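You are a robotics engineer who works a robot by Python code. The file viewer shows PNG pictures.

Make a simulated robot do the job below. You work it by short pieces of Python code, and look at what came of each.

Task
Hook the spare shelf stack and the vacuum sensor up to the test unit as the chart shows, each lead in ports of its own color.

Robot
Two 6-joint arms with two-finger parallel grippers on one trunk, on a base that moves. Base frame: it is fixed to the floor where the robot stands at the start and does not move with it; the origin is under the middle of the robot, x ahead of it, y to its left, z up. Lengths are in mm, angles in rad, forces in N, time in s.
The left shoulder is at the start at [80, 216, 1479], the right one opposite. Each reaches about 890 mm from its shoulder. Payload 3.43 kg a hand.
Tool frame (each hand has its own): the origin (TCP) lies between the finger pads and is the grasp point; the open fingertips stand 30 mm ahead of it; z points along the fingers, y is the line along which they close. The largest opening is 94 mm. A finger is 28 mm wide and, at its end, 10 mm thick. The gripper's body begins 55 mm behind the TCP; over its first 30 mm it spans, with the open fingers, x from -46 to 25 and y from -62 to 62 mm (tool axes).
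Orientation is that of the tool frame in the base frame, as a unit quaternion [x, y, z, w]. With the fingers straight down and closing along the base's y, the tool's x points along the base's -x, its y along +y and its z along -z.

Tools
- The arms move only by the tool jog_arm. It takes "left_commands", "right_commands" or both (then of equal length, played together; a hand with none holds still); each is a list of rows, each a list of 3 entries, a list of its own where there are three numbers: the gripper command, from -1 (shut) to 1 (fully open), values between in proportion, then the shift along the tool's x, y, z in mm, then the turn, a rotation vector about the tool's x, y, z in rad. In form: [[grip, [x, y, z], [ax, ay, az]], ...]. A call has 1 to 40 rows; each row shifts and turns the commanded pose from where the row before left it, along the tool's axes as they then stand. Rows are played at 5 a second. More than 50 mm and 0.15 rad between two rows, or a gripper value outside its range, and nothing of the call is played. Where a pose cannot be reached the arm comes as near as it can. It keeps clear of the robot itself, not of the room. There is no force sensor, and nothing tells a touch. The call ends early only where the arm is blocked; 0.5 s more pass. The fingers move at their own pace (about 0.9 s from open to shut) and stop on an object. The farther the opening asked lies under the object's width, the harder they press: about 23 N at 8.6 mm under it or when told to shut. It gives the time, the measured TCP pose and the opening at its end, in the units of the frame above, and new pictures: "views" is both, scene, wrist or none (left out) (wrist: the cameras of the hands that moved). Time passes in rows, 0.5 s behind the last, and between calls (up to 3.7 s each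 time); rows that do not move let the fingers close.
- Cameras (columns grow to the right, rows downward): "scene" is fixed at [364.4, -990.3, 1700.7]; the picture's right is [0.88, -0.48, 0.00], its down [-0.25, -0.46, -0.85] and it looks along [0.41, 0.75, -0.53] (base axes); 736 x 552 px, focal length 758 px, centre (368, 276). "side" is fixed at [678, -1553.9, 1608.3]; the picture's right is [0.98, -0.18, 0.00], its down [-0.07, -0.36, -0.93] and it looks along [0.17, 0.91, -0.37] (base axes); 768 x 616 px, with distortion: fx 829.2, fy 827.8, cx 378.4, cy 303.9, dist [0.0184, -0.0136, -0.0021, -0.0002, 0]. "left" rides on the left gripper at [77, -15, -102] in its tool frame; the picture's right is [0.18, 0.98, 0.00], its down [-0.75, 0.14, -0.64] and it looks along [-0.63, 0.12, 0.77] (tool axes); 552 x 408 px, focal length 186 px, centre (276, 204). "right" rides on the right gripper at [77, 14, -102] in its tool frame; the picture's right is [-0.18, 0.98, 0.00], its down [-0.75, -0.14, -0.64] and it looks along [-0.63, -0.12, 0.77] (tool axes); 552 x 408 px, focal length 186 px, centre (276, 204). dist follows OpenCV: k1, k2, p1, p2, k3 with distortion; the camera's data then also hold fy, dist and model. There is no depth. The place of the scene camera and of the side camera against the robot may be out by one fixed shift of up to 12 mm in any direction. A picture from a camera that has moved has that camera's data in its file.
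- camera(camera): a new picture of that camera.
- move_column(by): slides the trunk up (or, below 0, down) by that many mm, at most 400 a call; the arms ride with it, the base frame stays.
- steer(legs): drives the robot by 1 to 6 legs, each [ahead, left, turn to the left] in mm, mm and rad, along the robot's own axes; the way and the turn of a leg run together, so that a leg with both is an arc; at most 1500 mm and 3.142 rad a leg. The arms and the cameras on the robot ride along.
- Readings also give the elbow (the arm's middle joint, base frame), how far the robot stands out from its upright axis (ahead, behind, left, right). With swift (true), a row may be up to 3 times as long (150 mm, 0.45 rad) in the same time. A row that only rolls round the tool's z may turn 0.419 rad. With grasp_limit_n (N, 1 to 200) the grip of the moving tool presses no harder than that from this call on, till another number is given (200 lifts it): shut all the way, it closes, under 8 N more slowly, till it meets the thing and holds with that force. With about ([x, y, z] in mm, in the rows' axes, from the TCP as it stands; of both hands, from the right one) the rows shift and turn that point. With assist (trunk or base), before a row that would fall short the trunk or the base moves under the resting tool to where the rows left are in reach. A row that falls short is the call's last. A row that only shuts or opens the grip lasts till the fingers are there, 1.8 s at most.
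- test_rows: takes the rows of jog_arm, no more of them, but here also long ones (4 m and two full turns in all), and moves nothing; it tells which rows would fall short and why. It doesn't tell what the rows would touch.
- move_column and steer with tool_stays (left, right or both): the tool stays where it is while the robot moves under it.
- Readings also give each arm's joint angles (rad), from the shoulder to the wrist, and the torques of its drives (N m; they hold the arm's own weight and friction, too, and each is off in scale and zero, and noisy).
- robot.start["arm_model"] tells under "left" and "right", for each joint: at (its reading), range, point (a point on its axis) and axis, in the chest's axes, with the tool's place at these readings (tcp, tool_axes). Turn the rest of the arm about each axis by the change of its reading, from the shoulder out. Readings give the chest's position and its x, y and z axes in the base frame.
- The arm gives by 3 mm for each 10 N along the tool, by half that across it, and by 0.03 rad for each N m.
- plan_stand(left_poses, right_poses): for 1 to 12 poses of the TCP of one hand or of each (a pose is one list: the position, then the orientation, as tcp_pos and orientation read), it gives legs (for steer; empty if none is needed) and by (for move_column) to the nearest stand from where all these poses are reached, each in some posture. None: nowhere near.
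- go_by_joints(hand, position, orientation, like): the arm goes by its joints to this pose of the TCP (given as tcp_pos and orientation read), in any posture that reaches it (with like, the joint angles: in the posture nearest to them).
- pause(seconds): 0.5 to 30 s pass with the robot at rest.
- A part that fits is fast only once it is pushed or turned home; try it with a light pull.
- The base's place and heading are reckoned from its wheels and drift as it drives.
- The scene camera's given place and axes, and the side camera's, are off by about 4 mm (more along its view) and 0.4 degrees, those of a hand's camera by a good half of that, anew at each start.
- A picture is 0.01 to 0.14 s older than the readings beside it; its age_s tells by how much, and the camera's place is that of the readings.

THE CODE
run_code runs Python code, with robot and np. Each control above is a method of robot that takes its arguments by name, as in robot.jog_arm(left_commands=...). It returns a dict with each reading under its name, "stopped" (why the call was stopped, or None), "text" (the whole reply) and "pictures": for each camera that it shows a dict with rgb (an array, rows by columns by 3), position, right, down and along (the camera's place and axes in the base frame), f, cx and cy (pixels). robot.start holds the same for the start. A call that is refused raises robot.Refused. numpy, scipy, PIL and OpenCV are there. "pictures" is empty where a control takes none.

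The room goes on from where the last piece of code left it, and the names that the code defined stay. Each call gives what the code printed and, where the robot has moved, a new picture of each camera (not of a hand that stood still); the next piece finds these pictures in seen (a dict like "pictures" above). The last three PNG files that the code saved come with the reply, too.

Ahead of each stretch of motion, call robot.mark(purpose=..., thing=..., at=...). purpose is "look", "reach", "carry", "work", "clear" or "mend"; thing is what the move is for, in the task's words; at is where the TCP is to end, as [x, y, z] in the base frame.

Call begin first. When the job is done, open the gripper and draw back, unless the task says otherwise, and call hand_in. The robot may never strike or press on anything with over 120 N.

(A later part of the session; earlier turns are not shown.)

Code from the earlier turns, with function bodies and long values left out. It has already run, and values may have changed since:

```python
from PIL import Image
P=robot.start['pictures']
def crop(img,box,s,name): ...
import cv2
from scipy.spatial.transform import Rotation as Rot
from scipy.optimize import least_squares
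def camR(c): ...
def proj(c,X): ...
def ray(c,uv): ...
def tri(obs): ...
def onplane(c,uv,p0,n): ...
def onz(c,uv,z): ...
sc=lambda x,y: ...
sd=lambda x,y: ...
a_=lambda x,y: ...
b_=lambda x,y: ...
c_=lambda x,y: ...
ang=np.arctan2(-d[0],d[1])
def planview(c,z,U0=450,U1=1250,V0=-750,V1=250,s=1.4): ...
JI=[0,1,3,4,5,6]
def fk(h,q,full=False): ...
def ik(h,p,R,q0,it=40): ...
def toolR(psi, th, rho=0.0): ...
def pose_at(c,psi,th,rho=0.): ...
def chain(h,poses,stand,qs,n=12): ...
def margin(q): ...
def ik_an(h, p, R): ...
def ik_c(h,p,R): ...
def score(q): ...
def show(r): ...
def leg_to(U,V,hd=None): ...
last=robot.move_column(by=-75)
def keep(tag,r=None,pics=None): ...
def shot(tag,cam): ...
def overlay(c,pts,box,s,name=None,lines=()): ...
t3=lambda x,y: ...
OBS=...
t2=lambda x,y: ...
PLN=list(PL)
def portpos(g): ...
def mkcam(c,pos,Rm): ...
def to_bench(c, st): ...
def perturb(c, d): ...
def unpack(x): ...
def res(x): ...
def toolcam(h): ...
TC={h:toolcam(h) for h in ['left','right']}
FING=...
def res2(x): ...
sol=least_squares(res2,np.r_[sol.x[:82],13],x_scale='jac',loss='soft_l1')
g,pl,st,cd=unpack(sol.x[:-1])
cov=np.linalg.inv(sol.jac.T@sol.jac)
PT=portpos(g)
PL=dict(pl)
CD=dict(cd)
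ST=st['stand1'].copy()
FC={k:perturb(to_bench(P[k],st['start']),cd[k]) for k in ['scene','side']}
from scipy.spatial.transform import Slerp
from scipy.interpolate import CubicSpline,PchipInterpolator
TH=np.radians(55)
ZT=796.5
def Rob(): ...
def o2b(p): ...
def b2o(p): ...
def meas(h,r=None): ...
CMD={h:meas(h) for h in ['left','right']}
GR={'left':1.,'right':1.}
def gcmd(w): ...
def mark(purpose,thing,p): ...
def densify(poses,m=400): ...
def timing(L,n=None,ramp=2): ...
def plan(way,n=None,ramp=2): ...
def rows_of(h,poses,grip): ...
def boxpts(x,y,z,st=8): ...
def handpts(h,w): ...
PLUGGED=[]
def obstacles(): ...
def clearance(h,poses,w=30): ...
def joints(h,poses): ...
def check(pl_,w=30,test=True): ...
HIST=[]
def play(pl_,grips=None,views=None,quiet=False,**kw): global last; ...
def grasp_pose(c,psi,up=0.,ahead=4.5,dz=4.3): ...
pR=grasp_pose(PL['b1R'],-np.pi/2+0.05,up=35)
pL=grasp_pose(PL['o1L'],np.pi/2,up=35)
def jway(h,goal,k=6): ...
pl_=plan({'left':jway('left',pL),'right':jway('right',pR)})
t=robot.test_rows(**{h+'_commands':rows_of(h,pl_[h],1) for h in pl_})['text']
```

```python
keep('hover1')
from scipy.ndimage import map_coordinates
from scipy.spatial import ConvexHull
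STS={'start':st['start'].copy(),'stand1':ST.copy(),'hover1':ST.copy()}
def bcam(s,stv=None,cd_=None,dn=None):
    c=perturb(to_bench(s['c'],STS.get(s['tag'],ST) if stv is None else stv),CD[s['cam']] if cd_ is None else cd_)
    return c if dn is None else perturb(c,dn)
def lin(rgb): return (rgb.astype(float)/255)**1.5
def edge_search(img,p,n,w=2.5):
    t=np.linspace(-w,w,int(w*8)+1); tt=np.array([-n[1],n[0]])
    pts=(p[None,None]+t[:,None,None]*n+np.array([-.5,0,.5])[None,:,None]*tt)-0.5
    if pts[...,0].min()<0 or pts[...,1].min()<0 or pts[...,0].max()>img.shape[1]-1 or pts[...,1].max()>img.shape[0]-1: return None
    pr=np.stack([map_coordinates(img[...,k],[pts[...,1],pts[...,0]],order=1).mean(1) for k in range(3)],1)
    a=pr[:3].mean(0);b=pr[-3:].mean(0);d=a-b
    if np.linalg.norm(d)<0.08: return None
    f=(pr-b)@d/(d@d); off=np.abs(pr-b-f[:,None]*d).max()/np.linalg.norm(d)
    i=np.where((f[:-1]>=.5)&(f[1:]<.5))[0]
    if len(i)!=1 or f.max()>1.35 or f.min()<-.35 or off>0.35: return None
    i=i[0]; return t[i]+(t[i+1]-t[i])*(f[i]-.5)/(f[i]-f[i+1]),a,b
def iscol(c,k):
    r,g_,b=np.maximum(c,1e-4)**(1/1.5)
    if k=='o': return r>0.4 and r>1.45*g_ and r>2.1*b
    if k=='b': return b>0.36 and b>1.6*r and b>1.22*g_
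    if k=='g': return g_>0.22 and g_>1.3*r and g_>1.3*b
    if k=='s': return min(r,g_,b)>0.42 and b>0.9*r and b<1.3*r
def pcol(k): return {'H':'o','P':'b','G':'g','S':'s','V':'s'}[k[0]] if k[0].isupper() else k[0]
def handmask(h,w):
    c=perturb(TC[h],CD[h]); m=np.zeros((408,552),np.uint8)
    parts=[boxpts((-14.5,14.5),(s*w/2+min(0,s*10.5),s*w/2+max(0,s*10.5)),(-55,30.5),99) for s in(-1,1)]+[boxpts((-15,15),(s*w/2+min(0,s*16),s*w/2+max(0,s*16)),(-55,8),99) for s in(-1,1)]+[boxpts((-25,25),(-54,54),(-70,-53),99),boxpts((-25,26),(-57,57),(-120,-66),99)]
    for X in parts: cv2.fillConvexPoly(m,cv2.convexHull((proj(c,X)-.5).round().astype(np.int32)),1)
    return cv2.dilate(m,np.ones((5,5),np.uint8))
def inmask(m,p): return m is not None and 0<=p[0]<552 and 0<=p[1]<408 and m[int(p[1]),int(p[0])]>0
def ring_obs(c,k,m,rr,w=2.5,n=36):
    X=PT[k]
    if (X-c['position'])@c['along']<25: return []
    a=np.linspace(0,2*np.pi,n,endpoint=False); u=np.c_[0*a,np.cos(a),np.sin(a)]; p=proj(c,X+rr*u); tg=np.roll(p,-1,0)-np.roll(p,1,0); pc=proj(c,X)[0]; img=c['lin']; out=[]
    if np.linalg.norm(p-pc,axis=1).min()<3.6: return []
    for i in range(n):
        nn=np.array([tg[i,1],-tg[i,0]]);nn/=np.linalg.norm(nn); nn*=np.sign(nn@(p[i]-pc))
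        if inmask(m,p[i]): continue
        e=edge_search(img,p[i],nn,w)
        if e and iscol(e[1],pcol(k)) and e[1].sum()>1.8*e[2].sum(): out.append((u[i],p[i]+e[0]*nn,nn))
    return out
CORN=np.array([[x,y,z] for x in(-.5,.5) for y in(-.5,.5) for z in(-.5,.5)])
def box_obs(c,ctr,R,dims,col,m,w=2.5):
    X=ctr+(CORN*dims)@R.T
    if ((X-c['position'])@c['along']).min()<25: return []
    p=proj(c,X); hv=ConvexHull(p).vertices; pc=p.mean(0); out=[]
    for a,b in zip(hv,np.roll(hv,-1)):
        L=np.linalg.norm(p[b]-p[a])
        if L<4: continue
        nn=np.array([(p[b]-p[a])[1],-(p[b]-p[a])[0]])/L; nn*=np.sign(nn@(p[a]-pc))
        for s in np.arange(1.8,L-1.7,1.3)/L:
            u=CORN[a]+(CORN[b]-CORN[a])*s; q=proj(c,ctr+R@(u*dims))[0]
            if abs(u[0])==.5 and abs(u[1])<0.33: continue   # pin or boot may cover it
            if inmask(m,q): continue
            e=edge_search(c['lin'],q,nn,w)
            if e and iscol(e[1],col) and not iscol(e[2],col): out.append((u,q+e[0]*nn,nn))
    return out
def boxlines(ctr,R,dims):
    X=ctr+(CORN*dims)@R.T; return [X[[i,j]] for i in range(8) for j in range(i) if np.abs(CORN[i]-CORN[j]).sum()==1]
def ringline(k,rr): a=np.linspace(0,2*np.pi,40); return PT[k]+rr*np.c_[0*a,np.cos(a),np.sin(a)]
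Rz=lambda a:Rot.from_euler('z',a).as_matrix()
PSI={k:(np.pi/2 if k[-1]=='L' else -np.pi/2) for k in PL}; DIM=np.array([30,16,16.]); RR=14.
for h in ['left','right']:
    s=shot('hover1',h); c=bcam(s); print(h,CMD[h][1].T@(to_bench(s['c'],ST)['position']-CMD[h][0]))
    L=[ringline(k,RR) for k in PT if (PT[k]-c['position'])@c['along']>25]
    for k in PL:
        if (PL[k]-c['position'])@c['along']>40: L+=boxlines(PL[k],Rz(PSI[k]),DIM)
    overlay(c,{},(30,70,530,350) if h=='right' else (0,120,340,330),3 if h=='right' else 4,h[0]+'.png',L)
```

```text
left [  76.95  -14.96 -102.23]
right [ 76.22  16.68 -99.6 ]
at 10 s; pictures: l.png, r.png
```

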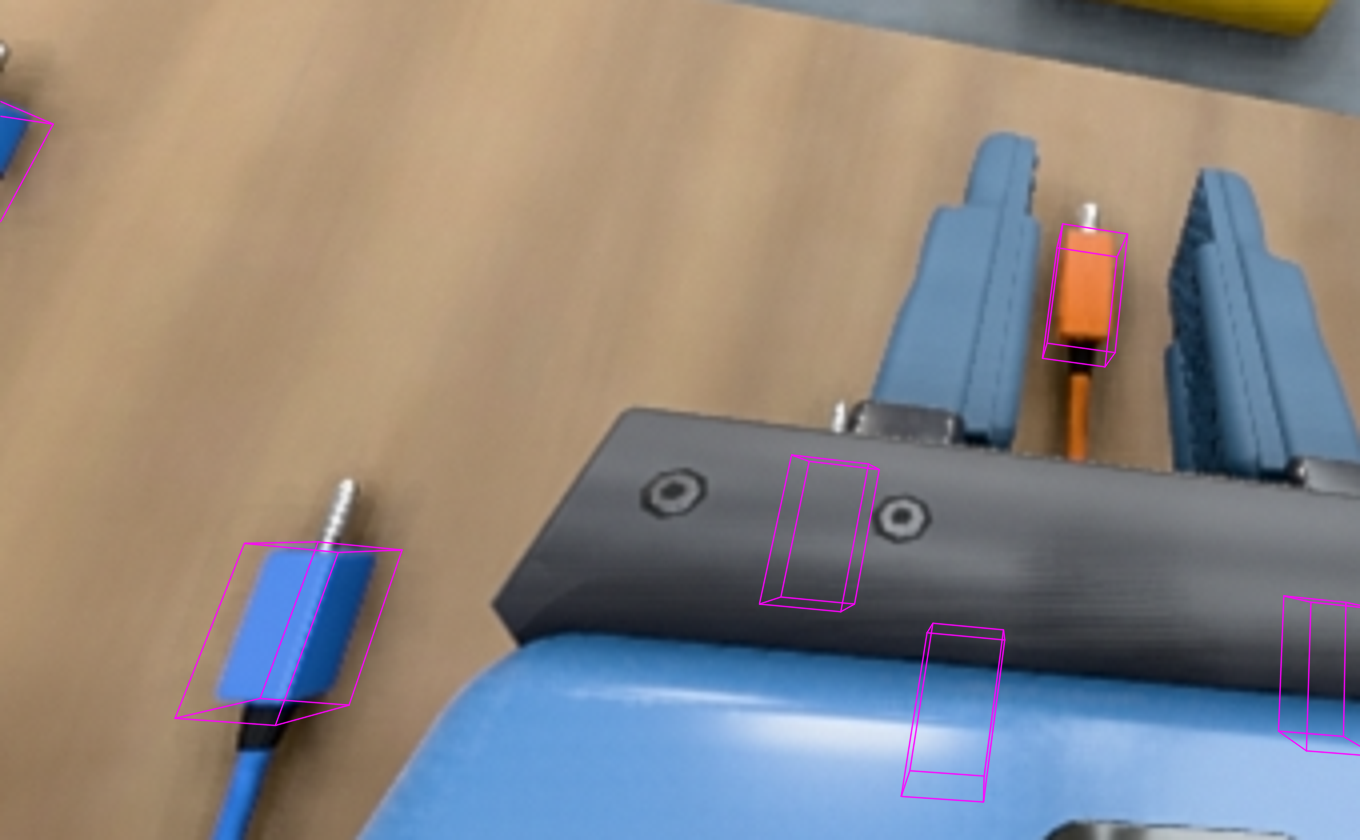

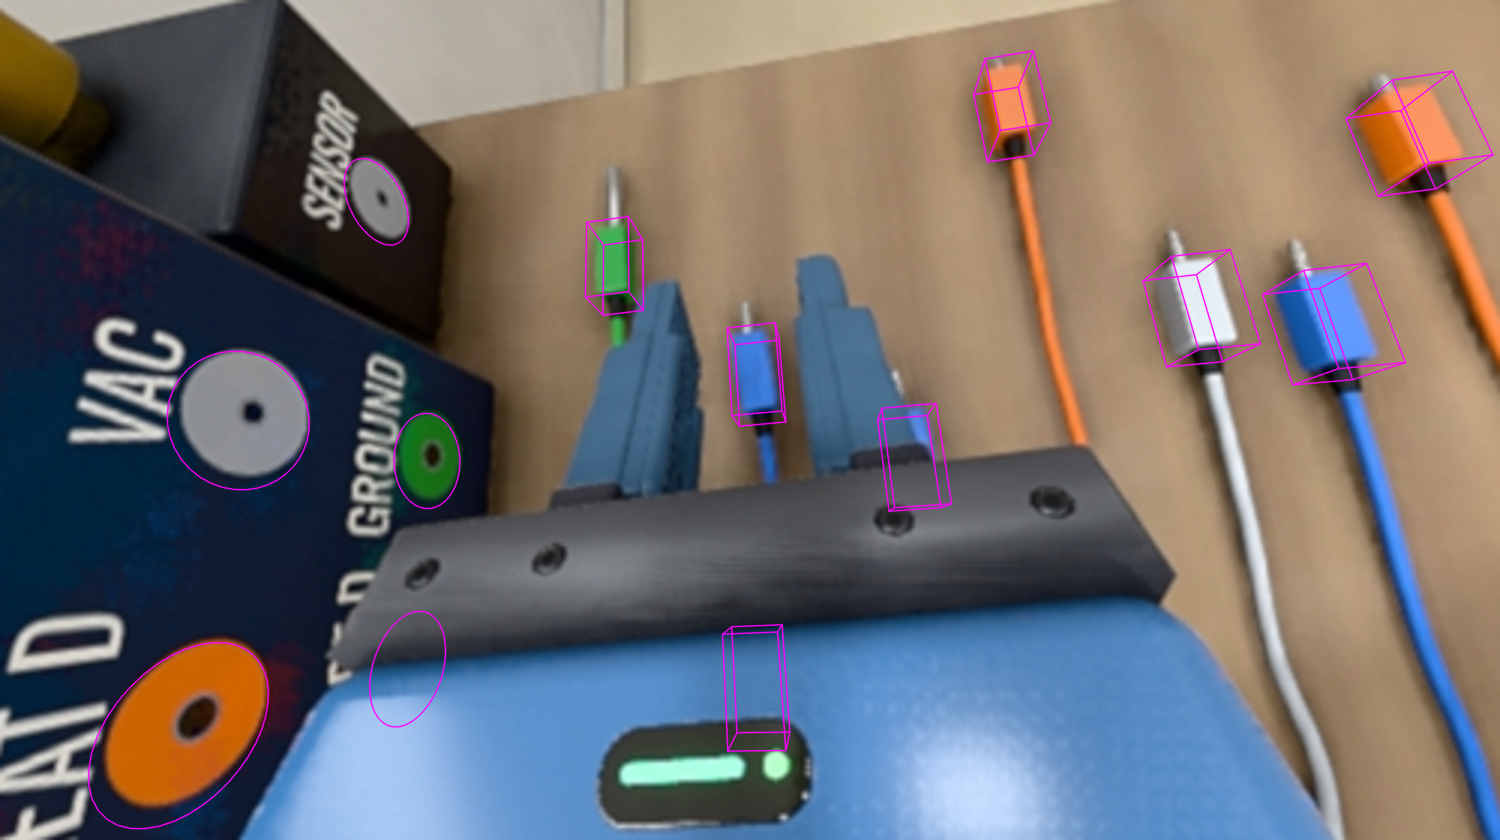

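```python
DIM=np.array([26.5,12.,12.]); RR=13.; G=g.copy()
BA_SHOTS=[('start','scene'),('start','side'),('stand1','left'),('stand1','right'),('hover1','left'),('hover1','right')]
DN={}
def curcam(key):
    s=shot(*key); c=bcam(s,dn=DN.get(key)); c['lin']=lin(c['rgb']); return c
def collect(key,plugs,w=2.5):
    s=shot(*key); c=curcam(key); h=key[1]; m=handmask(h,s['r'][h+'_width']) if h in TC else None; O=[]
    for k in PT:
        o=ring_obs(c,k,m,RR,w)
        if len(o)>=10: O.append((k,*[np.array(v) for v in zip(*o)]))
    for k in plugs:
        o=box_obs(c,PL[k],Rz(PSI[k]),DIM,k[0],m,w)
        if len(o)>=6: O.append((k,*[np.array(v) for v in zip(*o)]))
    return O
def run_ba(EO):
    global G,PT,RR,DIM,ST
    keys=list(EO); hk=[k for k in keys if k[1] in TC]; cams=['scene','side','left','right']
    x0=np.r_[G,PL['gL'][2],np.concatenate([np.r_[PL[k][:2],PSI[k]] for k in PLN]),ST[2],STS['start'],np.concatenate([CD[k] for k in cams]),13.3,RR,DIM,np.concatenate([DN.get(k,np.zeros(6)) for k in hk]),np.zeros(4)]
    def un(x):
        i=14; pl={k:np.r_[x[i+3*j:i+3*j+2],x[13]] for j,k in enumerate(PLN)}; ps={k:x[i+3*j+2] for j,k in enumerate(PLN)}; i+=60
        s1=np.r_[ST[:2],x[i]]; s0=x[i+1:i+4]; i+=4; cd={k:x[i+6*j:i+6*j+6] for j,k in enumerate(cams)}; i+=24
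        hw,rr=x[i:i+2]; dim=x[i+2:i+5]; i+=5; dn={k:x[i+6*j:i+6*j+6] for j,k in enumerate(hk)}
        return x[:13],pl,ps,s0,s1,cd,hw,rr,dim,dn,dict(zip(cams,x[-4:]))
    def f(x):
        g,pl,ps,s0,s1,cd,hw,rr,dim,dn,bias=un(x); pt=portpos(g); r=[]
        for key in keys:
            c=bcam(shot(*key),s0 if key[0]=='start' else s1,cd[key[1]],dn.get(key))
            X=np.vstack([pt[k]+rr*u if k in pt else pl[k]+(u*dim)@Rz(ps[k]).T for k,u,q,n in EO[key]])
            q=np.vstack([o[2] for o in EO[key]]);n=np.vstack([o[3] for o in EO[key]])
            r.append((((proj(c,X)-q)*n).sum(1)+bias[key[1]])/0.4)
        for k in cd: r.append(cd[k]/([9,9,9,.006,.006,.006] if k in('scene','side') else [2.5,2.5,2.5,.004,.004,.004]))
        for k in dn: r.append(dn[k]/[.6,.6,.6,.001,.001,.001])
        for h,(sx,y),uv in FING: r.append((proj(perturb(TC[h],cd[h]),[sx*hw,y,30])[0]-uv)/0.4)
        r.append(x[-4:]/0.3); r.append((x[14:74]-x0[14:74])/np.tile([10,10,.1],20))
        for tag,cam,k,uv,s in OBS:
            if tag=='start' and cam in TC: r.append((proj(bcam(shot(tag,cam),s0,cd[cam]),{**pt,**pl}[k])[0]-uv)/1.5)
        return np.concatenate(r)
    sol=least_squares(f,x0,x_scale='jac',loss='soft_l1',max_nfev=12)
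    G,pl,ps,s0,s1,cd,hw,RR,DIM,dn,bias=un(sol.x); PT=portpos(G); PL.update(pl); PSI.update(ps); CD.update(cd); DN.update(dn)
    old={h:(b2o(CMD[h][0]),Rob().T@CMD[h][1]) for h in CMD}; ST=s1
    for h in CMD: CMD[h]=(o2b(old[h][0]),Rob()@old[h][1])
    for t_ in STS: STS[t_]=s0 if t_=='start' else s1
    sd_=np.sqrt(np.diag(np.linalg.inv(sol.jac.T@sol.jac)))
    print('rms',np.sqrt(np.mean(sol.fun**2)).round(2),'G',G,'zp',sol.x[13].round(2),'sd',sd_[:14],'RR',RR.round(2),'DIM',DIM,'bias',sol.x[-4:],'ST',ST[2].round(4))
    print({k:v.round(4).tolist() for k,v in cd.items() if k in TC}); print({k:v.round(2).tolist()[:3] for k,v in dn.items()})
for it in range(2):
    EO={key:collect(key,PLN,3 if it==0 else 2.25) for key in BA_SHOTS}
    print({key:[(o[0],len(o[1])) for o in v] for key,v in EO.items() if key[1] in TC} if it else '', [sum(len(o[1]) for o in v) for v in EO.values()])
    run_ba(EO)
for k in PLN: print(k,PL[k][:2],round(np.degrees(PSI[k]),1),end='; ')
```

```text
[674, 116, 283, 327, 55, 276]
rms 0.79 G [1025.18 -119.87  832.95   59.34   48.1  1034.12 -269.99  835.06   56.1    54.11 1060.54 -585.29  836.65] zp 803.79 sd [1.01 1.39 1.06 0.21 0.17 0.72 1.32 0.76 0.12 0.16 1.57 1.93 1.62 0.79] RR 12.78 DIM [25.59 11.38 11.26] bias [-0.1  -0.11 -0.23 -0.1 ] ST -0.0089
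{'left': [-0.2403, -1.4463, 3.6529, -0.0034, -0.0036, 0.002], 'right': [-1.3621, 0.1208, -2.4291, 0.0034, -0.0036, 0.0012]}
{('stand1', 'left'): [-0.13, -0.04, -0.13], ('stand1', 'right'): [-0.48, 0.03, -0.12], ('hover1', 'left'): [-0.1, 0.45, -0.03], ('hover1', 'right'): [0.08, 0.64, -0.53]}
{('stand1', 'left'): [('PA', 29), ('HA', 30), ('PB', 29), ('HB', 17), ('PC', 14), ('gL', 19), ('b1L', 24), ('b2L', 14), ('o2L', 25), ('sL', 43), ('b3L', 36)], ('stand1', 'right'): [('H1', 30), ('H2', 31), ('H3', 33), ('G1', 28), ('o1R', 22), ('b1R', 11), ('b2R', 24), ('o2R', 29), ('sL', 26), ('sR', 32), ('b3R', 43), ('o3R', 19)], ('hover1', 'left'): [('o1L', 37), ('b3L', 13), ('b4L', 14)], ('hover1', 'right'): [('HD', 16), ('G2', 31), ('VAC', 36), ('S', 32), ('gR', 24), ('b1R', 36), ('o2R', 36), ('sR', 29), ('b3R', 56), ('o3R', 48)]} [730, 78, 280, 328, 64, 344]
rms 0.56 G [1028.09 -116.17  830.18   59.66   48.46 1035.39 -268.5   834.12   56.21   54.31 1061.63 -584.17  836.22] zp 802.72 sd [0.92 1.28 0.97 0.19 0.16 0.67 1.2  0.71 0.11 0.15 1.31 1.7  1.32 0.69] RR 12.55 DIM [24.88 10.87 10.98] bias [0.01 0.08 0.02 0.21] ST -0.0103
{'left': [-0.299, -0.8514, 3.6022, -0.0006, -0.0027, 0.0018], 'right': [-1.3692, 0.1638, -1.9128, 0.0048, -0.0036, 0.0009]}
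{('stand1', 'left'): [0.06, -0.09, -0.13], ('stand1', 'right'): [-1.14, 0.32, -0.02], ('hover1', 'left'): [-0.02, 0.16, 0.42], ('hover1', 'right'): [0.01, 0.58, -0.44]}
gL [970.62  95.91] 91.4; gR [ 989.99 -566.04] -88.3; o1L [905.64 179.28] 93.7; o1R [ 945.52 -423.95] -88.6; b1L [888.53  82.55] 94.0; b1R [ 940.54 -519.16] -84.8; b2L [854.42 115.47] 92.5; b2R [ 893.32 -487.26] -84.9; o2L [844.23  -6.72] 87.2; o2R [ 843.72 -608.75] -89.9; sL [ 804.42 -124.63] 90.4; sR [ 802.93 -526.28] -90.7; b3L [760.49  87.42] 91.6; b3R [ 769.81 -517.58] -89.3; o3L [702.19  27.14] 90.8; o3R [ 729.34 -576.31] -88.1; b4R [ 684.34 -435.02] -89.0; o4R [ 643.44 -562.98] -92.2; b4L [662.25 171.57] 90.9; o4L [641.85  40.23] 90.0;
at 10 s; pictures: none, as the robot has not moved
```

```python
def ov(key,box,sc_,name=None,plugs=(),extra=()):
    c=curcam(key); L=[ringline(k,RR) for k in PT if (PT[k]-c['position'])@c['along']>25]+[ringline(k,2) for k in PT if (PT[k]-c['position'])@c['along']>25]
    for k in plugs:
        if (PL[k]-c['position'])@c['along']>40: L+=boxlines(PL[k],Rz(PSI[k]),DIM)
    return overlay(c,{},box,sc_,name,L+list(extra))
a=ov(('stand1','left'),(0,205,140,365),5); b=ov(('stand1','right'),(412,185,552,345),5)
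Image.fromarray(np.hstack([a,b])).save('a.png')
for key in [('stand1','left'),('stand1','right')]:
    c=curcam(key); p=proj(c,PT['P4']+[0,6,0])[0].astype(int); print(c['rgb'][p[1],p[0]])
```

```text
[ 34  91 167]
[ 37 103 191]
at 10 s; pictures: a.png
```

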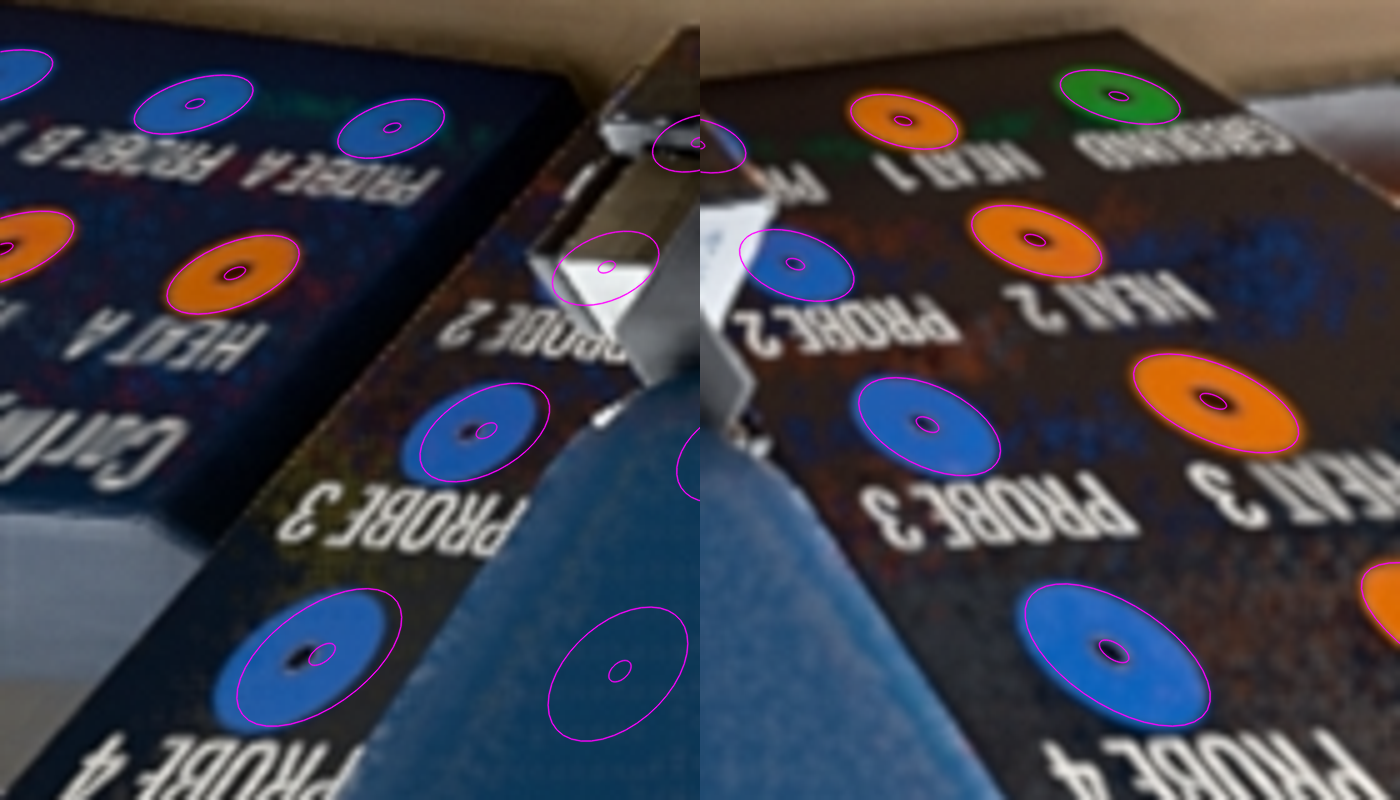

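```python
BODY={'right':[(163,246),(395,218),(422,263),(419,270),(435,285),(493,385),(493,408),(90,408),(91,387),(132,310),(146,295),(140,288)],
'left':[(156,222),(404,250),(430,299),(430,307),(442,325),(481,408),(41,408),(114,292),(130,280),(123,270)]}
def handmask(h,w):
    c=perturb(TC[h],CD[h]); m=np.zeros((408,552),np.uint8)
    parts=[boxpts((-13.5,13.5),(s*w/2+min(0,s*10),s*w/2+max(0,s*10)),(-55,30),99) for s in(-1,1)]+[boxpts((-15,15),(s*w/2+min(0,s*16),s*w/2+max(0,s*16)),(-55,8),99) for s in(-1,1)]+[boxpts((-15,15),(s*w/2+min(0,s*18),s*w/2+max(0,s*18)),(-60,-40),99) for s in(-1,1)]
    for X in parts: cv2.fillConvexPoly(m,cv2.convexHull((proj(c,X)-.5).round().astype(np.int32)),1)
    cv2.fillPoly(m,[np.array(BODY[h],np.int32)],1)
    return cv2.dilate(m,np.ones((5,5),np.uint8))
def portpos(g):
    Us,Vs,Zs,dv,dz,Uu,Vu,Zu,du,dzu,Ux,Vx,Zx=g; o={}
    for i in range(4): o['H%d'%(i+1)]=np.array([Us,Vs,Zs+dz*i]); o['P%d'%(i+1)]=np.array([Us,Vs-dv,Zs+dz*i])
    o['G1']=np.array([Us,Vs+dv,Zs])
    for i,(a,b) in enumerate(zip(['PA','PB','PC','PD','G2'],['HA','HB','HC','HD','VAC'])): o[a]=np.array([Uu,Vu-du*i,Zu]); o[b]=np.array([Uu,Vu-du*i,Zu+dzu])
    o['S']=np.array([Ux,Vx,Zx]); return o
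for it in range(3):
    EO={key:collect(key,PLN,[5,3,2.25][it] if key[0]=='stand1' else 2.25) for key in BA_SHOTS}
    run_ba(EO)
print({key:[(o[0],len(o[1])) for o in v] for key,v in EO.items() if key[1] in TC})
for key in EO:
    if key[1] in TC:
        c=curcam(key); s=''
        for k,u,q,n in EO[key]:
            X=PT[k]+RR*u if k in PT else PL[k]+(u*DIM)@Rz(PSI[k]).T; r=((q-proj(c,X))*n).sum(1)
            s+=' %s%s'%(k,np.linalg.lstsq(np.c_[n,np.ones(len(n))],r,rcond=None)[0].round(1).tolist())
        print(key,s)
```

```text
rms 0.78 G [1026.81 -117.24  832.37   60.2    48.26 1036.   -268.31  834.55   56.21   54.34 1061.41 -583.26  837.41] zp 803.26 sd [0.71 1.29 0.79 0.18 0.12 0.77 1.26 0.79 0.12 0.16 1.37 1.69 1.35 0.8 ] RR 12.58 DIM [24.67 10.85 10.98] bias [-0.01  0.09 -0.05  0.13] ST -0.0107
{'left': [-0.1307, -1.1096, 3.743, -0.0023, -0.0037, 0.0015], 'right': [-1.6161, 0.0049, -2.1889, 0.0034, -0.0025, 0.0011]}
{('stand1', 'left'): [0.59, -0.11, -0.11], ('stand1', 'right'): [-1.12, 0.55, -0.27], ('hover1', 'left'): [-0.89, 0.59, 1.1], ('hover1', 'right'): [-0.5, 0.54, -0.57]}
rms 0.73 G [1026.7  -116.99  832.35   60.1    48.24 1036.05 -267.82  834.52   56.18   54.33 1061.17 -582.31  837.7 ] zp 803.18 sd [0.69 1.23 0.77 0.18 0.11 0.75 1.21 0.77 0.12 0.15 1.34 1.68 1.33 0.79] RR 12.66 DIM [24.88 10.93 11.01] bias [-0.04  0.05 -0.05  0.04] ST -0.011
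{'left': [-0.2647, -0.9984, 3.7206, -0.0017, -0.003, 0.0017], 'right': [-1.5398, -0.0606, -2.2067, 0.003, -0.0029, 0.001]}
{('stand1', 'left'): [0.28, 0.09, -0.07], ('stand1', 'right'): [-0.95, 0.5, -0.27], ('hover1', 'left'): [-0.78, 0.49, 1.14], ('hover1', 'right'): [-0.41, 0.69, -0.57]}
rms 0.64 G [1026.54 -116.95  832.37   60.06   48.22 1035.94 -267.75  834.43   56.16   54.33 1061.13 -582.12  837.58] zp 803.05 sd [0.68 1.2  0.74 0.18 0.11 0.73 1.19 0.74 0.12 0.15 1.34 1.68 1.32 0.74] RR 12.62 DIM [24.92 10.85 11.09] bias [-0.02  0.02 -0.    0.08] ST -0.011
{'left': [-0.313, -0.9471, 3.7211, -0.0014, -0.0028, 0.0019], 'right': [-1.5546, -0.0375, -2.1637, 0.0032, -0.0027, 0.001]}
{('stand1', 'left'): [0.19, 0.11, -0.07], ('stand1', 'right'): [-0.84, 0.46, -0.27], ('hover1', 'left'): [-0.68, 0.42, 1.14], ('hover1', 'right'): [-0.36, 0.84, -0.47]}
{('stand1', 'left'): [('P3', 31), ('P4', 34), ('PA', 29), ('HA', 30), ('PB', 29), ('HB', 17), ('PC', 14), ('gL', 17), ('b1L', 21), ('b2L', 14), ('o2L', 21), ('sL', 41), ('b3L', 34)], ('stand1', 'right'): [('H1', 30), ('H2', 31), ('H3', 34), ('P3', 31), ('P4', 34), ('G1', 28), ('PC', 10), ('PD', 10), ('o1R', 20), ('b1R', 11), ('b2R', 21), ('o2R', 26), ('sL', 24), ('sR', 31), ('b3R', 41), ('o3R', 16)], ('hover1', 'left'): [('o1L', 29), ('b3L', 68), ('b4L', 13)], ('hover1', 'right'): [('HD', 36), ('G2', 31), ('VAC', 36), ('S', 31), ('gR', 26), ('b1R', 33), ('o2R', 32), ('sR', 35), ('b3R', 54), ('o3R', 52)]}
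('stand1', 'left')  P3[-0.0, 0.0, 0.1] P4[-0.0, 0.1, 0.0] PA[0.0, -0.0, -0.0] HA[0.0, -0.1, -0.0] PB[0.0, -0.0, -0.0] HB[-0.2, 0.0, 0.1] PC[-0.2, 0.1, 0.1] gL[-0.0, -0.0, 0.1] b1L[0.0, -0.0, 0.1] b2L[-0.0, -0.0, -0.0] o2L[-0.1, 0.5, -0.8] sL[-0.3, 0.2, -0.6] b3L[0.2, 0.0, 0.1]
('stand1', 'right')  H1[0.1, -0.0, 0.1] H2[0.1, -0.0, 0.1] H3[0.2, -0.0, 0.0] P3[-0.1, -0.0, 0.1] P4[-0.1, 0.0, 0.1] G1[-0.7, 0.2, 0.1] PC[-0.2, 2.0, 2.1] PD[-0.3, 0.0, 0.3] o1R[0.0, 0.0, 0.1] b1R[0.8, -0.3, -0.3] b2R[-0.7, 0.6, -0.5] o2R[-0.8, 0.3, -0.2] sL[0.2, -0.1, 0.1] sR[0.4, -0.1, 0.4] b3R[-0.1, -0.1, 0.1] o3R[0.8, 0.7, -0.5]
('hover1', 'left')  o1L[0.0, -0.3, -0.1] b3L[0.0, -0.1, 0.2] b4L[-0.0, -0.0, 0.0]
('hover1', 'right')  HD[-0.1, 0.0, 0.1] G2[0.0, 0.1, 0.1] VAC[0.1, -0.0, 0.1] S[-0.0, -0.0, 0.1] gR[-0.0, 0.1, 0.1] b1R[-0.0, -0.5, 0.1] o2R[0.1, -0.0, 0.0] sR[0.0, -0.0, 0.0] b3R[-0.1, 0.0, 0.1] o3R[0.0, -0.2, -0.1]
at 10 s; pictures: none, as the robot has not moved
```

```python
ZT=PL['gL'][2]-5.5
def tool_from_cam(h,c):
    tc=perturb(TC[h],CD[h]); R=camR(c).T@camR(tc); return c['position']-R@tc['position'],R
def rel_target(h,now,goal):
    # commanded pose that moves the true pose 'now' to 'goal'
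    dR=goal[1]@now[1].T; return CMD[h][0]+goal[0]-now[0],dR@CMD[h][1]
now=tool_from_cam('right',curcam(('hover1','right'))); print('true-cmd',now[0]-CMD['right'][0],Rot.from_matrix(now[1]@CMD['right'][1].T).as_rotvec()*1000)
nl=tool_from_cam('left',curcam(('hover1','left'))); print('left true-cmd',nl[0]-CMD['left'][0])
goal=grasp_pose(PL['b1R'],PSI['b1R'],ahead=1.5,dz=6.1); print(PL['b1R'],np.degrees(PSI['b1R']),goal[0]-now[0])
tg=rel_target('right',now,goal)
pl_=plan({'right':[tg]},n=4); check(pl_,24,False)
mark('reach','blue probe lead, right plug',tg[0])
pl_['right']+= [pl_['right'][-1]]*2
r=play(pl_,{'right':[gcmd(28),gcmd(26),gcmd(24),gcmd(22),gcmd(22),-1]})
```

```text
true-cmd [-1.93 -0.47 -1.76] [ 1.91 -1.57  2.56]
left true-cmd [-1.26 -0.19 -1.18]
[ 941.21 -517.71  803.05] -84.20543329817411 [  1.9    3.46 -32.61]
right 4 rows j4 min 0.85 j6 -1.63..-1.54 j7 end -1.19 {('fing', 'table'): (2.5, 3)}
right t 11.9 tcp [ 937.7  -494.66  828.9 ] err [-3.11 -0.37  0.78] rot err mrad [ 0.46 -3.63 -4.23] w 11.1 q [-0.28  0.39  0.86 -0.93 -1.54 -1.19] tq [ 0.03 15.19  5.   -0.4   0.14  0.19] cz 1402.6
at 12 s; pictures: scene, right, side
```

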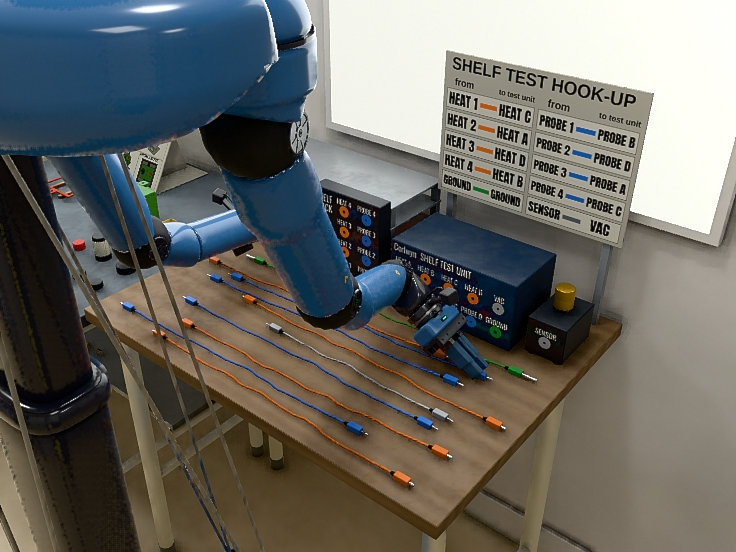

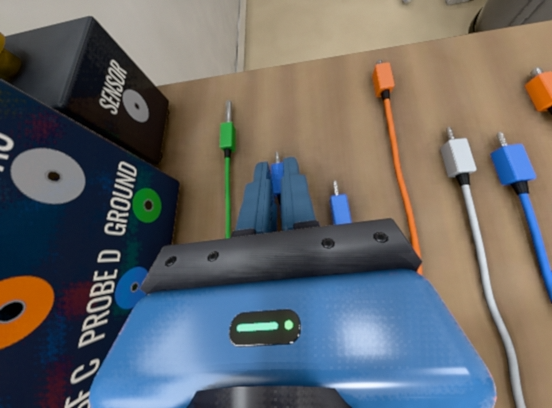

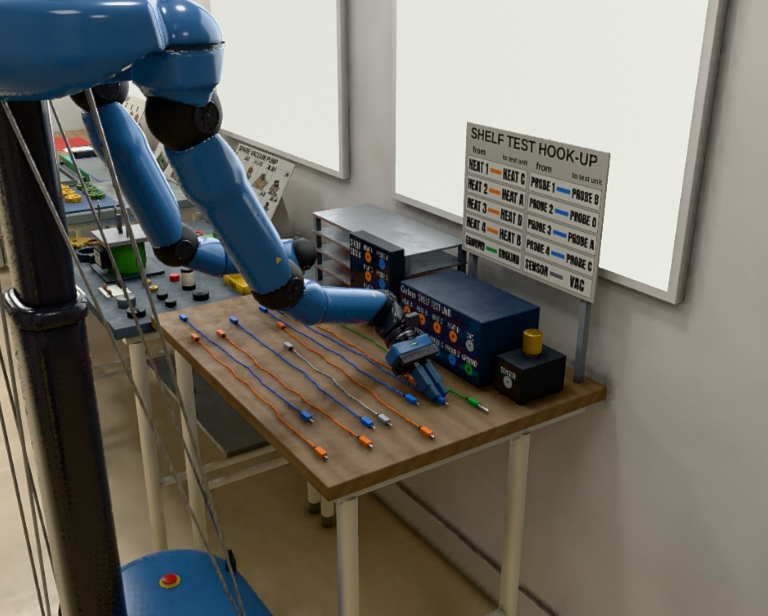

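```python
keep('g_b1R'); STS['g_b1R']=ST.copy()
def pnp(key,plugs=(),ws=(4,2.25),prior=(1.2,0.002),ports=None,verbose=True):
    # refine one shot's pose against the known map
    for w in ws:
        O=[o for o in collect(key,plugs,w) if ports is None or o[0] in ports or o[0] not in PT]
        if not O: print('no features'); return
        X=np.vstack([PT[k]+RR*u if k in PT else PL[k]+(u*DIM)@Rz(PSI[k]).T for k,u,q,n in O]); q=np.vstack([o[2] for o in O]); n=np.vstack([o[3] for o in O])
        c0=bcam(shot(*key))
        f=lambda d:np.r_[((proj(perturb(c0,d),X)-q)*n).sum(1)/0.4,d[:3]/prior[0],d[3:]/prior[1]]
        s=least_squares(f,DN.get(key,np.zeros(6)),x_scale=[1,1,1,.005,.005,.005],loss='soft_l1'); DN[key]=s.x
    if verbose:
        c=curcam(key); t=''
        for k,u,q,n in O:
            X=PT[k]+RR*u if k in PT else PL[k]+(u*DIM)@Rz(PSI[k]).T; r=((q-proj(c,X))*n).sum(1)
            t+=' %s/%d%s'%(k,len(u),np.linalg.lstsq(np.c_[n,np.ones(len(n))],r,rcond=None)[0][:2].round(1).tolist())
        print(key,'dn',s.x[:3],s.x[3:]*1000,t)
FREE=[k for k in PLN if k!='b1R']
key=('g_b1R','right'); pnp(key,FREE)
c=curcam(key); now=tool_from_cam('right',c); print('true-cmd',now[0]-CMD['right'][0],'vs goal',now[0]-goal[0],Rot.from_matrix(now[1]@goal[1].T).as_rotvec()*1000)
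def pinlines(ctr,R,L,r):
    return [ctr+np.array([[12.5,s*r,0],[12.5+L,s*r,0],[12.5+L,0,0]])@R.T for s in(-1,1)]
fl=[now[0]+np.array([(13.3,s*5.5,-20),(13.3,s*5.5,30),(13.3,s*15.5,30)])@now[1].T for s in(-1,1)]
a=ov(key,(250,140,310,220),12,None,['b1R'],pinlines(PL['b1R'],Rz(PSI['b1R']),14,1.75)+fl)
b=overlay(c,{},(250,140,310,220),12)
Image.fromarray(np.hstack([a,b])).save('a.png')
ov(key,(315,110,545,230),6,'b.png',['b2R','b3R','sR'],sum([pinlines(PL[k],Rz(PSI[k]),14,1.75) for k in ['b2R','b3R','sR']],[]));
```

```text
('g_b1R', 'right') dn [-1.12  0.58 -0.54] [1.   1.58 0.11]  PD/20[-0.3, 0.1] HD/20[-0.1, -0.1] G2/33[-0.2, 0.1] VAC/36[0.1, 0.1] S/32[0.2, 0.2] gR/38[-0.1, -0.3] b2R/35[0.7, 0.2] o2R/43[0.0, -0.2] sR/38[-0.3, -0.1] b3R/74[-0.1, 0.1] o3R/33[-0.6, -0.3]
true-cmd [-2.25 -0.6  -0.13] vs goal [-0.32 -0.14  1.63] [-0.2  -1.13 -6.83]
at 12 s; pictures: a.png, b.png
```

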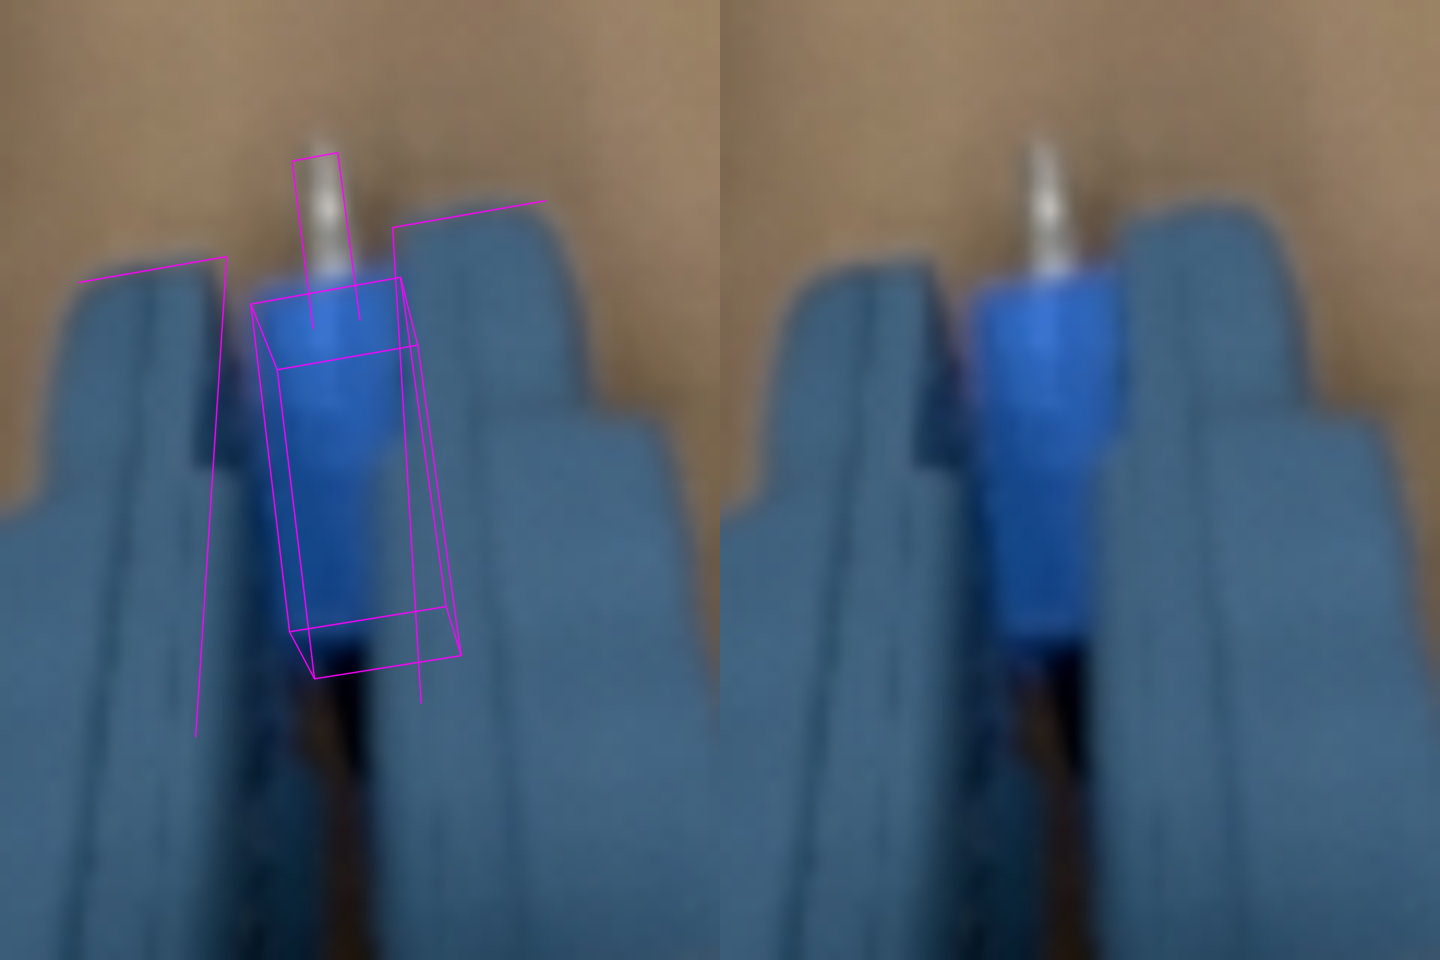

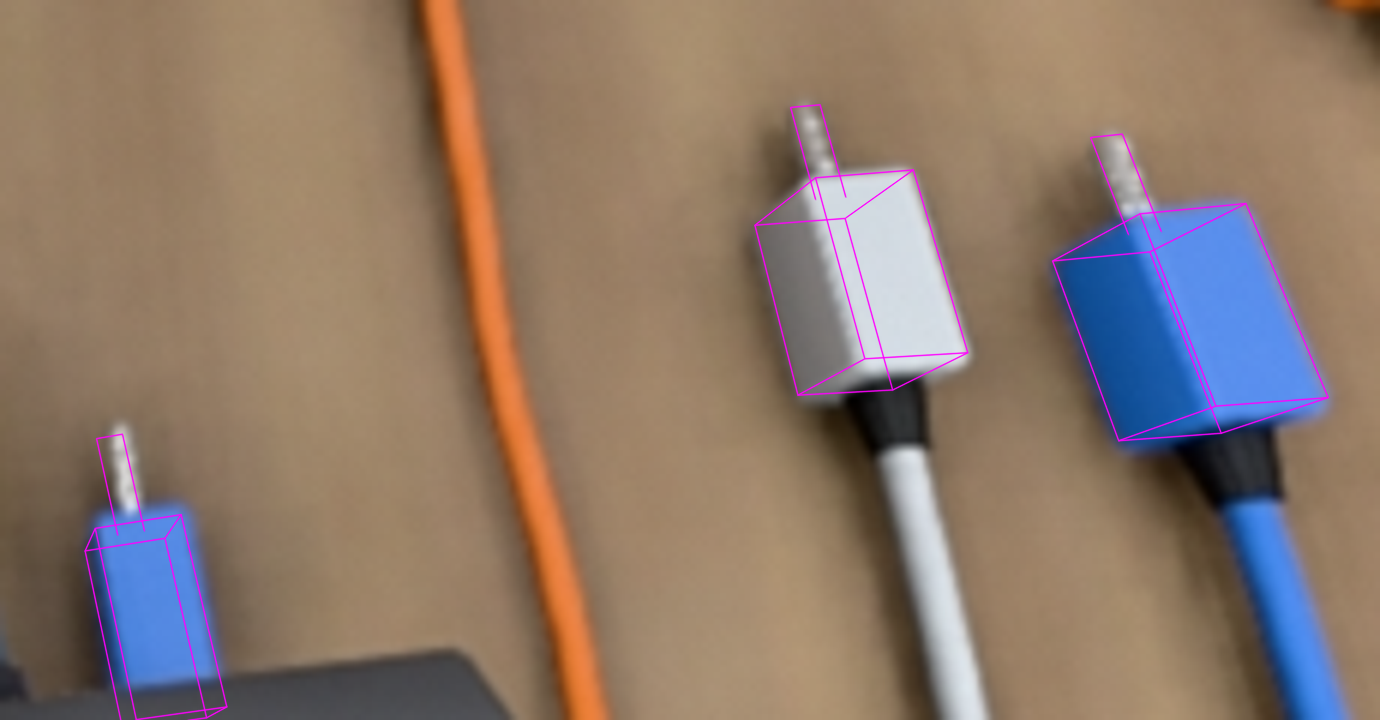

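```python
DIM[0]=26.3
FREEAT={key:list(PLN) for key in BA_SHOTS}; BA_SHOTS.append(('g_b1R','right')); FREEAT['g_b1R','right']=list(FREE)
for it in range(2):
    EO={key:collect(key,FREEAT[key],2.5) for key in BA_SHOTS}
    run_ba(EO)
key=('g_b1R','right'); c=curcam(key); now=tool_from_cam('right',c); print('true',now[0],'true-cmd',now[0]-CMD['right'][0],'corner z',(now[0]+now[1]@[-13.3,0,30])[2],'table',PL['gL'][2]-DIM[2]/2)
PIN={'b':(14.,1.75),'s':(14.,1.75),'o':(9.5,2.75),'g':(30.,3.175)}
def samp(c,X):
    p=proj(c,X.reshape(-1,3))-0.5
    return np.stack([map_coordinates(c['rgb'][...,k].astype(float),[p[:,1],p[:,0]],order=3,mode='nearest') for k in range(3)],1).reshape(X.shape)
def strip(c,ctr,R,z=0.,x=(-18,34),y=(-10,10),s=12):
    xx,yy=np.meshgrid(np.arange(x[1],x[0],-1/s),np.arange(y[1],y[0],-1/s),indexing='ij')
    return np.clip(samp(c,ctr+np.stack([xx,yy,np.full_like(xx,z)],-1)@R.T),0,255).astype(np.uint8)
def measure_plug(c,ctr,R,col,verbose=True):
    L,r=PIN[col]; ys=np.arange(-5.5,5.51,0.1); out=[]
    for x in np.arange(13+3.5,13+L-0.5,1.0):
        pr=samp(c,ctr+np.c_[np.full_like(ys,x),ys,0*ys]@R.T); v=pr[:,2]-0.7*pr[:,0]   # grey pin against the brown top
        v=v-np.linspace(v[:6].mean(),v[-6:].mean(),len(v)); v=np.maximum(v-0.25*v.max(),0); out.append((x,(v*ys).sum()/v.sum()))
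    out=np.array(out)
    ed={}
    for nm,x0,sg in [('front',13,1),('rear',-13,-1)]:
        xs=x0+sg*np.arange(-4,4.01,0.1); ysel=[-3.6,3.6] if nm=='front' else [-1,0,1]
        pr=np.mean([samp(c,ctr+np.c_[xs,0*xs+y,0*xs+5.5]@R.T) for y in ysel],0)
        if col=='s': v=pr[:,2]
        else: v={'b':pr[:,2]-pr[:,0],'o':pr[:,0]-pr[:,2],'g':pr[:,1]-pr[:,0]}[col]
        f=(v-v[-8:].mean())/(v[:8].mean()-v[-8:].mean()); i=np.where((f[:-1]>=.5)&(f[1:]<.5))[0]
        ed[nm]=xs[i[0]] if len(i) else np.nan
    if verbose: print('pin y',out[:,1].round(1),'mean %.2f'%out[:,1].mean(),'front %.2f rear %.2f'%(ed['front'],ed['rear']))
    return out,ed
def level_plug(now,zax):
    p,R=now; d=np.cross(R[:,1],[0,0,1.]); d*=np.sign(d@R[:,2]); d/=np.linalg.norm(d); y=R[:,1]*np.sign(R[:,1]@np.cross([0,0,1.],d)); z=np.cross(d,y)
    tip=p+30*R[:,2]; ctr=tip-1.5*d; ctr=ctr+z*(zax-ctr[2])/z[2]; return ctr,np.c_[d,y,z]
ctr,Rp=level_plug(now,PL['gL'][2]); print(ctr,PL['b1R']); o,ed=measure_plug(c,ctr,Rp,'b')
ims=[strip(c,ctr,Rp)]
for k in ['b3R','sR','o2R','gR']:
    print(k,end=' '); measure_plug(c,PL[k],Rz(PSI[k]),k[0]); ims.append(strip(c,PL[k]+(Rz(PSI[k])[:,0]*15 if k=='gR' else 0),Rz(PSI[k])))
im=np.hstack(ims)
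for x in range(-15,35,5): cv2.putText(im,str(x),(0,(34-x)*12+4),0,0.4,(255,255,255),1); im[(34-x)*12,::6]=255
im[::6,120::240]=255
Image.fromarray(im).save('a.png')
```

```text
rms 0.72 G [1026.41 -117.05  832.18   60.1    48.26 1035.75 -267.91  834.38   56.16   54.22 1061.7  -582.94  836.7 ] zp 802.78 sd [0.6  1.14 0.69 0.16 0.1  0.65 1.09 0.67 0.1  0.11 0.91 1.29 0.84 0.68] RR 12.58 DIM [25.34 10.74 11.11] bias [0.   0.12 0.04 0.13] ST -0.011
{'left': [-0.3253, -0.887, 3.6978, -0.001, -0.0027, 0.0022], 'right': [-1.6325, 0.0876, -2.3055, 0.0038, -0.0025, 0.0005]}
{('stand1', 'left'): [0.18, 0.02, -0.16], ('stand1', 'right'): [-0.97, 0.3, -0.31], ('hover1', 'left'): [-0.92, 0.55, 1.43], ('hover1', 'right'): [-0.18, 0.61, -0.16], ('g_b1R', 'right'): [-0.55, 0.17, -0.3]}
rms 0.73 G [1026.43 -117.12  832.18   60.1    48.27 1035.74 -267.99  834.43   56.16   54.22 1061.89 -583.17  836.52] zp 802.87 sd [0.61 1.16 0.69 0.16 0.1  0.66 1.11 0.68 0.1  0.11 0.9  1.28 0.82 0.68] RR 12.58 DIM [25.12 10.68 11.14] bias [0.   0.08 0.05 0.13] ST -0.011
{'left': [-0.305, -0.9398, 3.6947, -0.0013, -0.0028, 0.0022], 'right': [-1.6577, 0.066, -2.3382, 0.0036, -0.0024, 0.0003]}
{('stand1', 'left'): [0.25, -0.0, -0.17], ('stand1', 'right'): [-1.05, 0.33, -0.34], ('hover1', 'left'): [-1.05, 0.57, 1.53], ('hover1', 'right'): [-0.23, 0.59, -0.16], ('g_b1R', 'right'): [-0.56, 0.13, -0.32]}
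true [ 938.16 -495.31  827.8 ] true-cmd [-2.62 -0.97 -0.32] corner z 799.689263753772 table 797.295471437395
[ 940.41 -518.27  802.87] [ 941.01 -517.34  802.87]
pin y [0.6 0.6 0.6 0.5 0.4 0.3 0.3 0.2 0.1 0.2] mean 0.37 front 13.40 rear -13.50
b3R pin y [-0.3 -0.2 -0.2 -0.3 -0.3 -0.3 -0.3 -0.4 -0.6 -0.7] mean -0.37 front 12.70 rear -14.90
sR pin y [-0.3 -0.4 -0.2 -0.1 -0.2 -0.2 -0.2 -0.3 -0.3 -0.2] mean -0.24 front 12.70 rear -14.60
o2R pin y [ 5.4  5.4  5.4 -0.6 -0.4 -0.3] mean 2.49 front 13.00 rear -15.70
gR pin y [-0.5 -0.3 -0.   0.2  0.3  0.4  0.4  0.3  0.3  0.3  0.3  0.3  0.3  0.3  0.3  0.3  0.3  0.3  0.3  0.3  0.4  0.4  0.4  0.5  0.6  0.6] mean 0.27 front 13.30 rear -14.10
at 12 s; pictures: a.png
```

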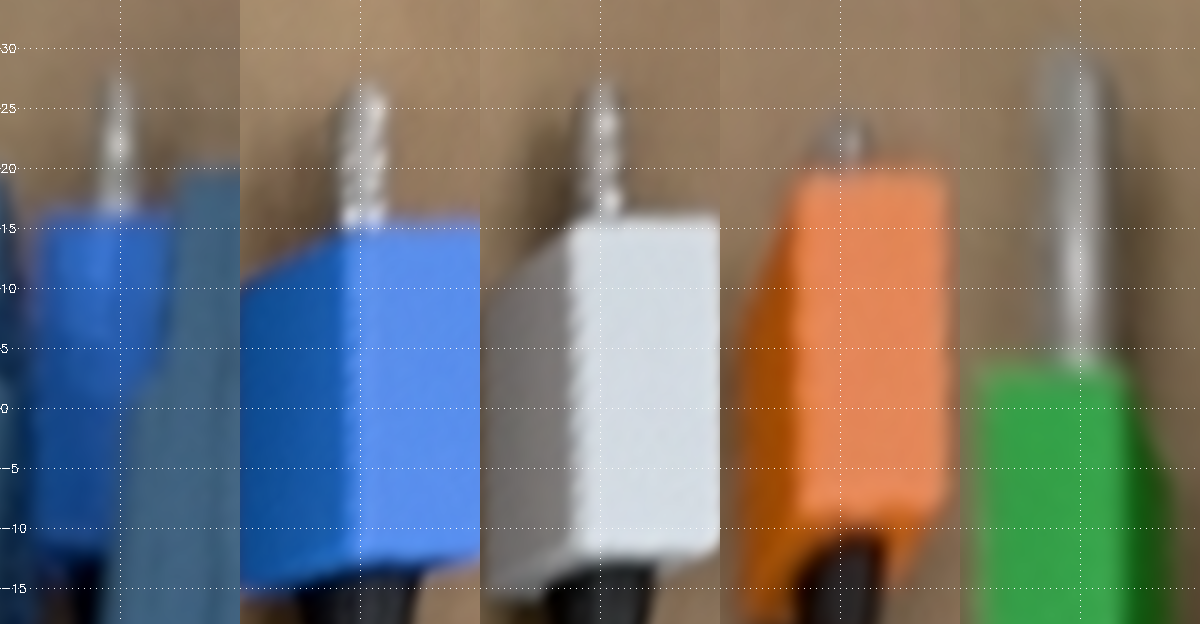

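```python
ZT=797.3; HELD={}
def set_held(h,now,ctr,Rp,col,front,y0):
    tip=ctr+Rp@[front+PIN[col][0],y0,0]
    HELD[h]=dict(tip=now[1].T@(tip-now[0]),R=now[1].T@Rp,col=col)
def tip_of(h,pose): return pose[0]+pose[1]@HELD[h]['tip'],pose[1]@HELD[h]['R']
def tool_for(h,tip,Rp):
    R=Rp@HELD[h]['R'].T; return np.array(tip,float)-R@HELD[h]['tip'],R
set_held('right',now,ctr,Rp,'b',13.4,0.35); print(HELD)
OFF={'right':np.array([-2.3,-0.7,-0.8]),'left':np.array([-1.3,-0.2,-1.0])}  # true minus commanded
def cmdpose(h,pose): return pose[0]-OFF[h],pose[1]
def carry_way(h,port,gap=12,lift=45,mid=(50,22)):
    t0,R0=tip_of(h,CMD[h]); psi=np.arctan2(R0[1,0],R0[0,0]); P_=PT[port]
    w1=tool_for(h,t0+[0,0,lift*0.6],R0@Rz(-psi*0.03)); 
    w3=cmdpose(h,tool_for(h,P_+[-mid[0],np.sign(psi)*8,mid[1]*0.5],Rz(psi*0.10))); w4=cmdpose(h,tool_for(h,P_+[-gap,0,0],np.eye(3)))
    p2=(w1[0]+w3[0])/2; p2[2]=max(w1[0][2]+lift*0.5,(w1[0][2]+w3[0][2])/2+10)
    w2=(p2,Rz(psi*0.55)@HELD[h]['R'].T)
    return [w1,w2,w3,w4]
pl_=plan({'right':carry_way('right','PC',mid=(32,20))}); check(pl_,11)
print([tip_of('right',p)[0].round().tolist() for p in pl_['right']])
```

```text
{'right': {'tip': array([ 8.55, -0.35, 55.64]), 'R': array([[ 0.57,  0.  ,  0.82],
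       [ 0.  , -1.  , -0.  ],
       [ 0.82,  0.  , -0.57]]), 'col': 'b'}}
right 14 rows j4 min 0.98 j6 -1.57..-0.58 j7 end -2.69 {('fing', 'table'): (19.7, 0)}
every row is in reach
[[946.0, -545.0, 820.0], [949.0, -543.0, 834.0], [956.0, -534.0, 842.0], [964.0, -520.0, 847.0], [971.0, -502.0, 851.0], [978.0, -484.0, 852.0], [985.0, -468.0, 853.0], [990.0, -450.0, 852.0], [994.0, -431.0, 851.0], [998.0, -413.0, 850.0], [1002.0, -398.0, 848.0], [1006.0, -388.0, 845.0], [1018.0, -382.0, 839.0], [1026.0, -380.0, 835.0]]
at 12 s; pictures: scene, side
```

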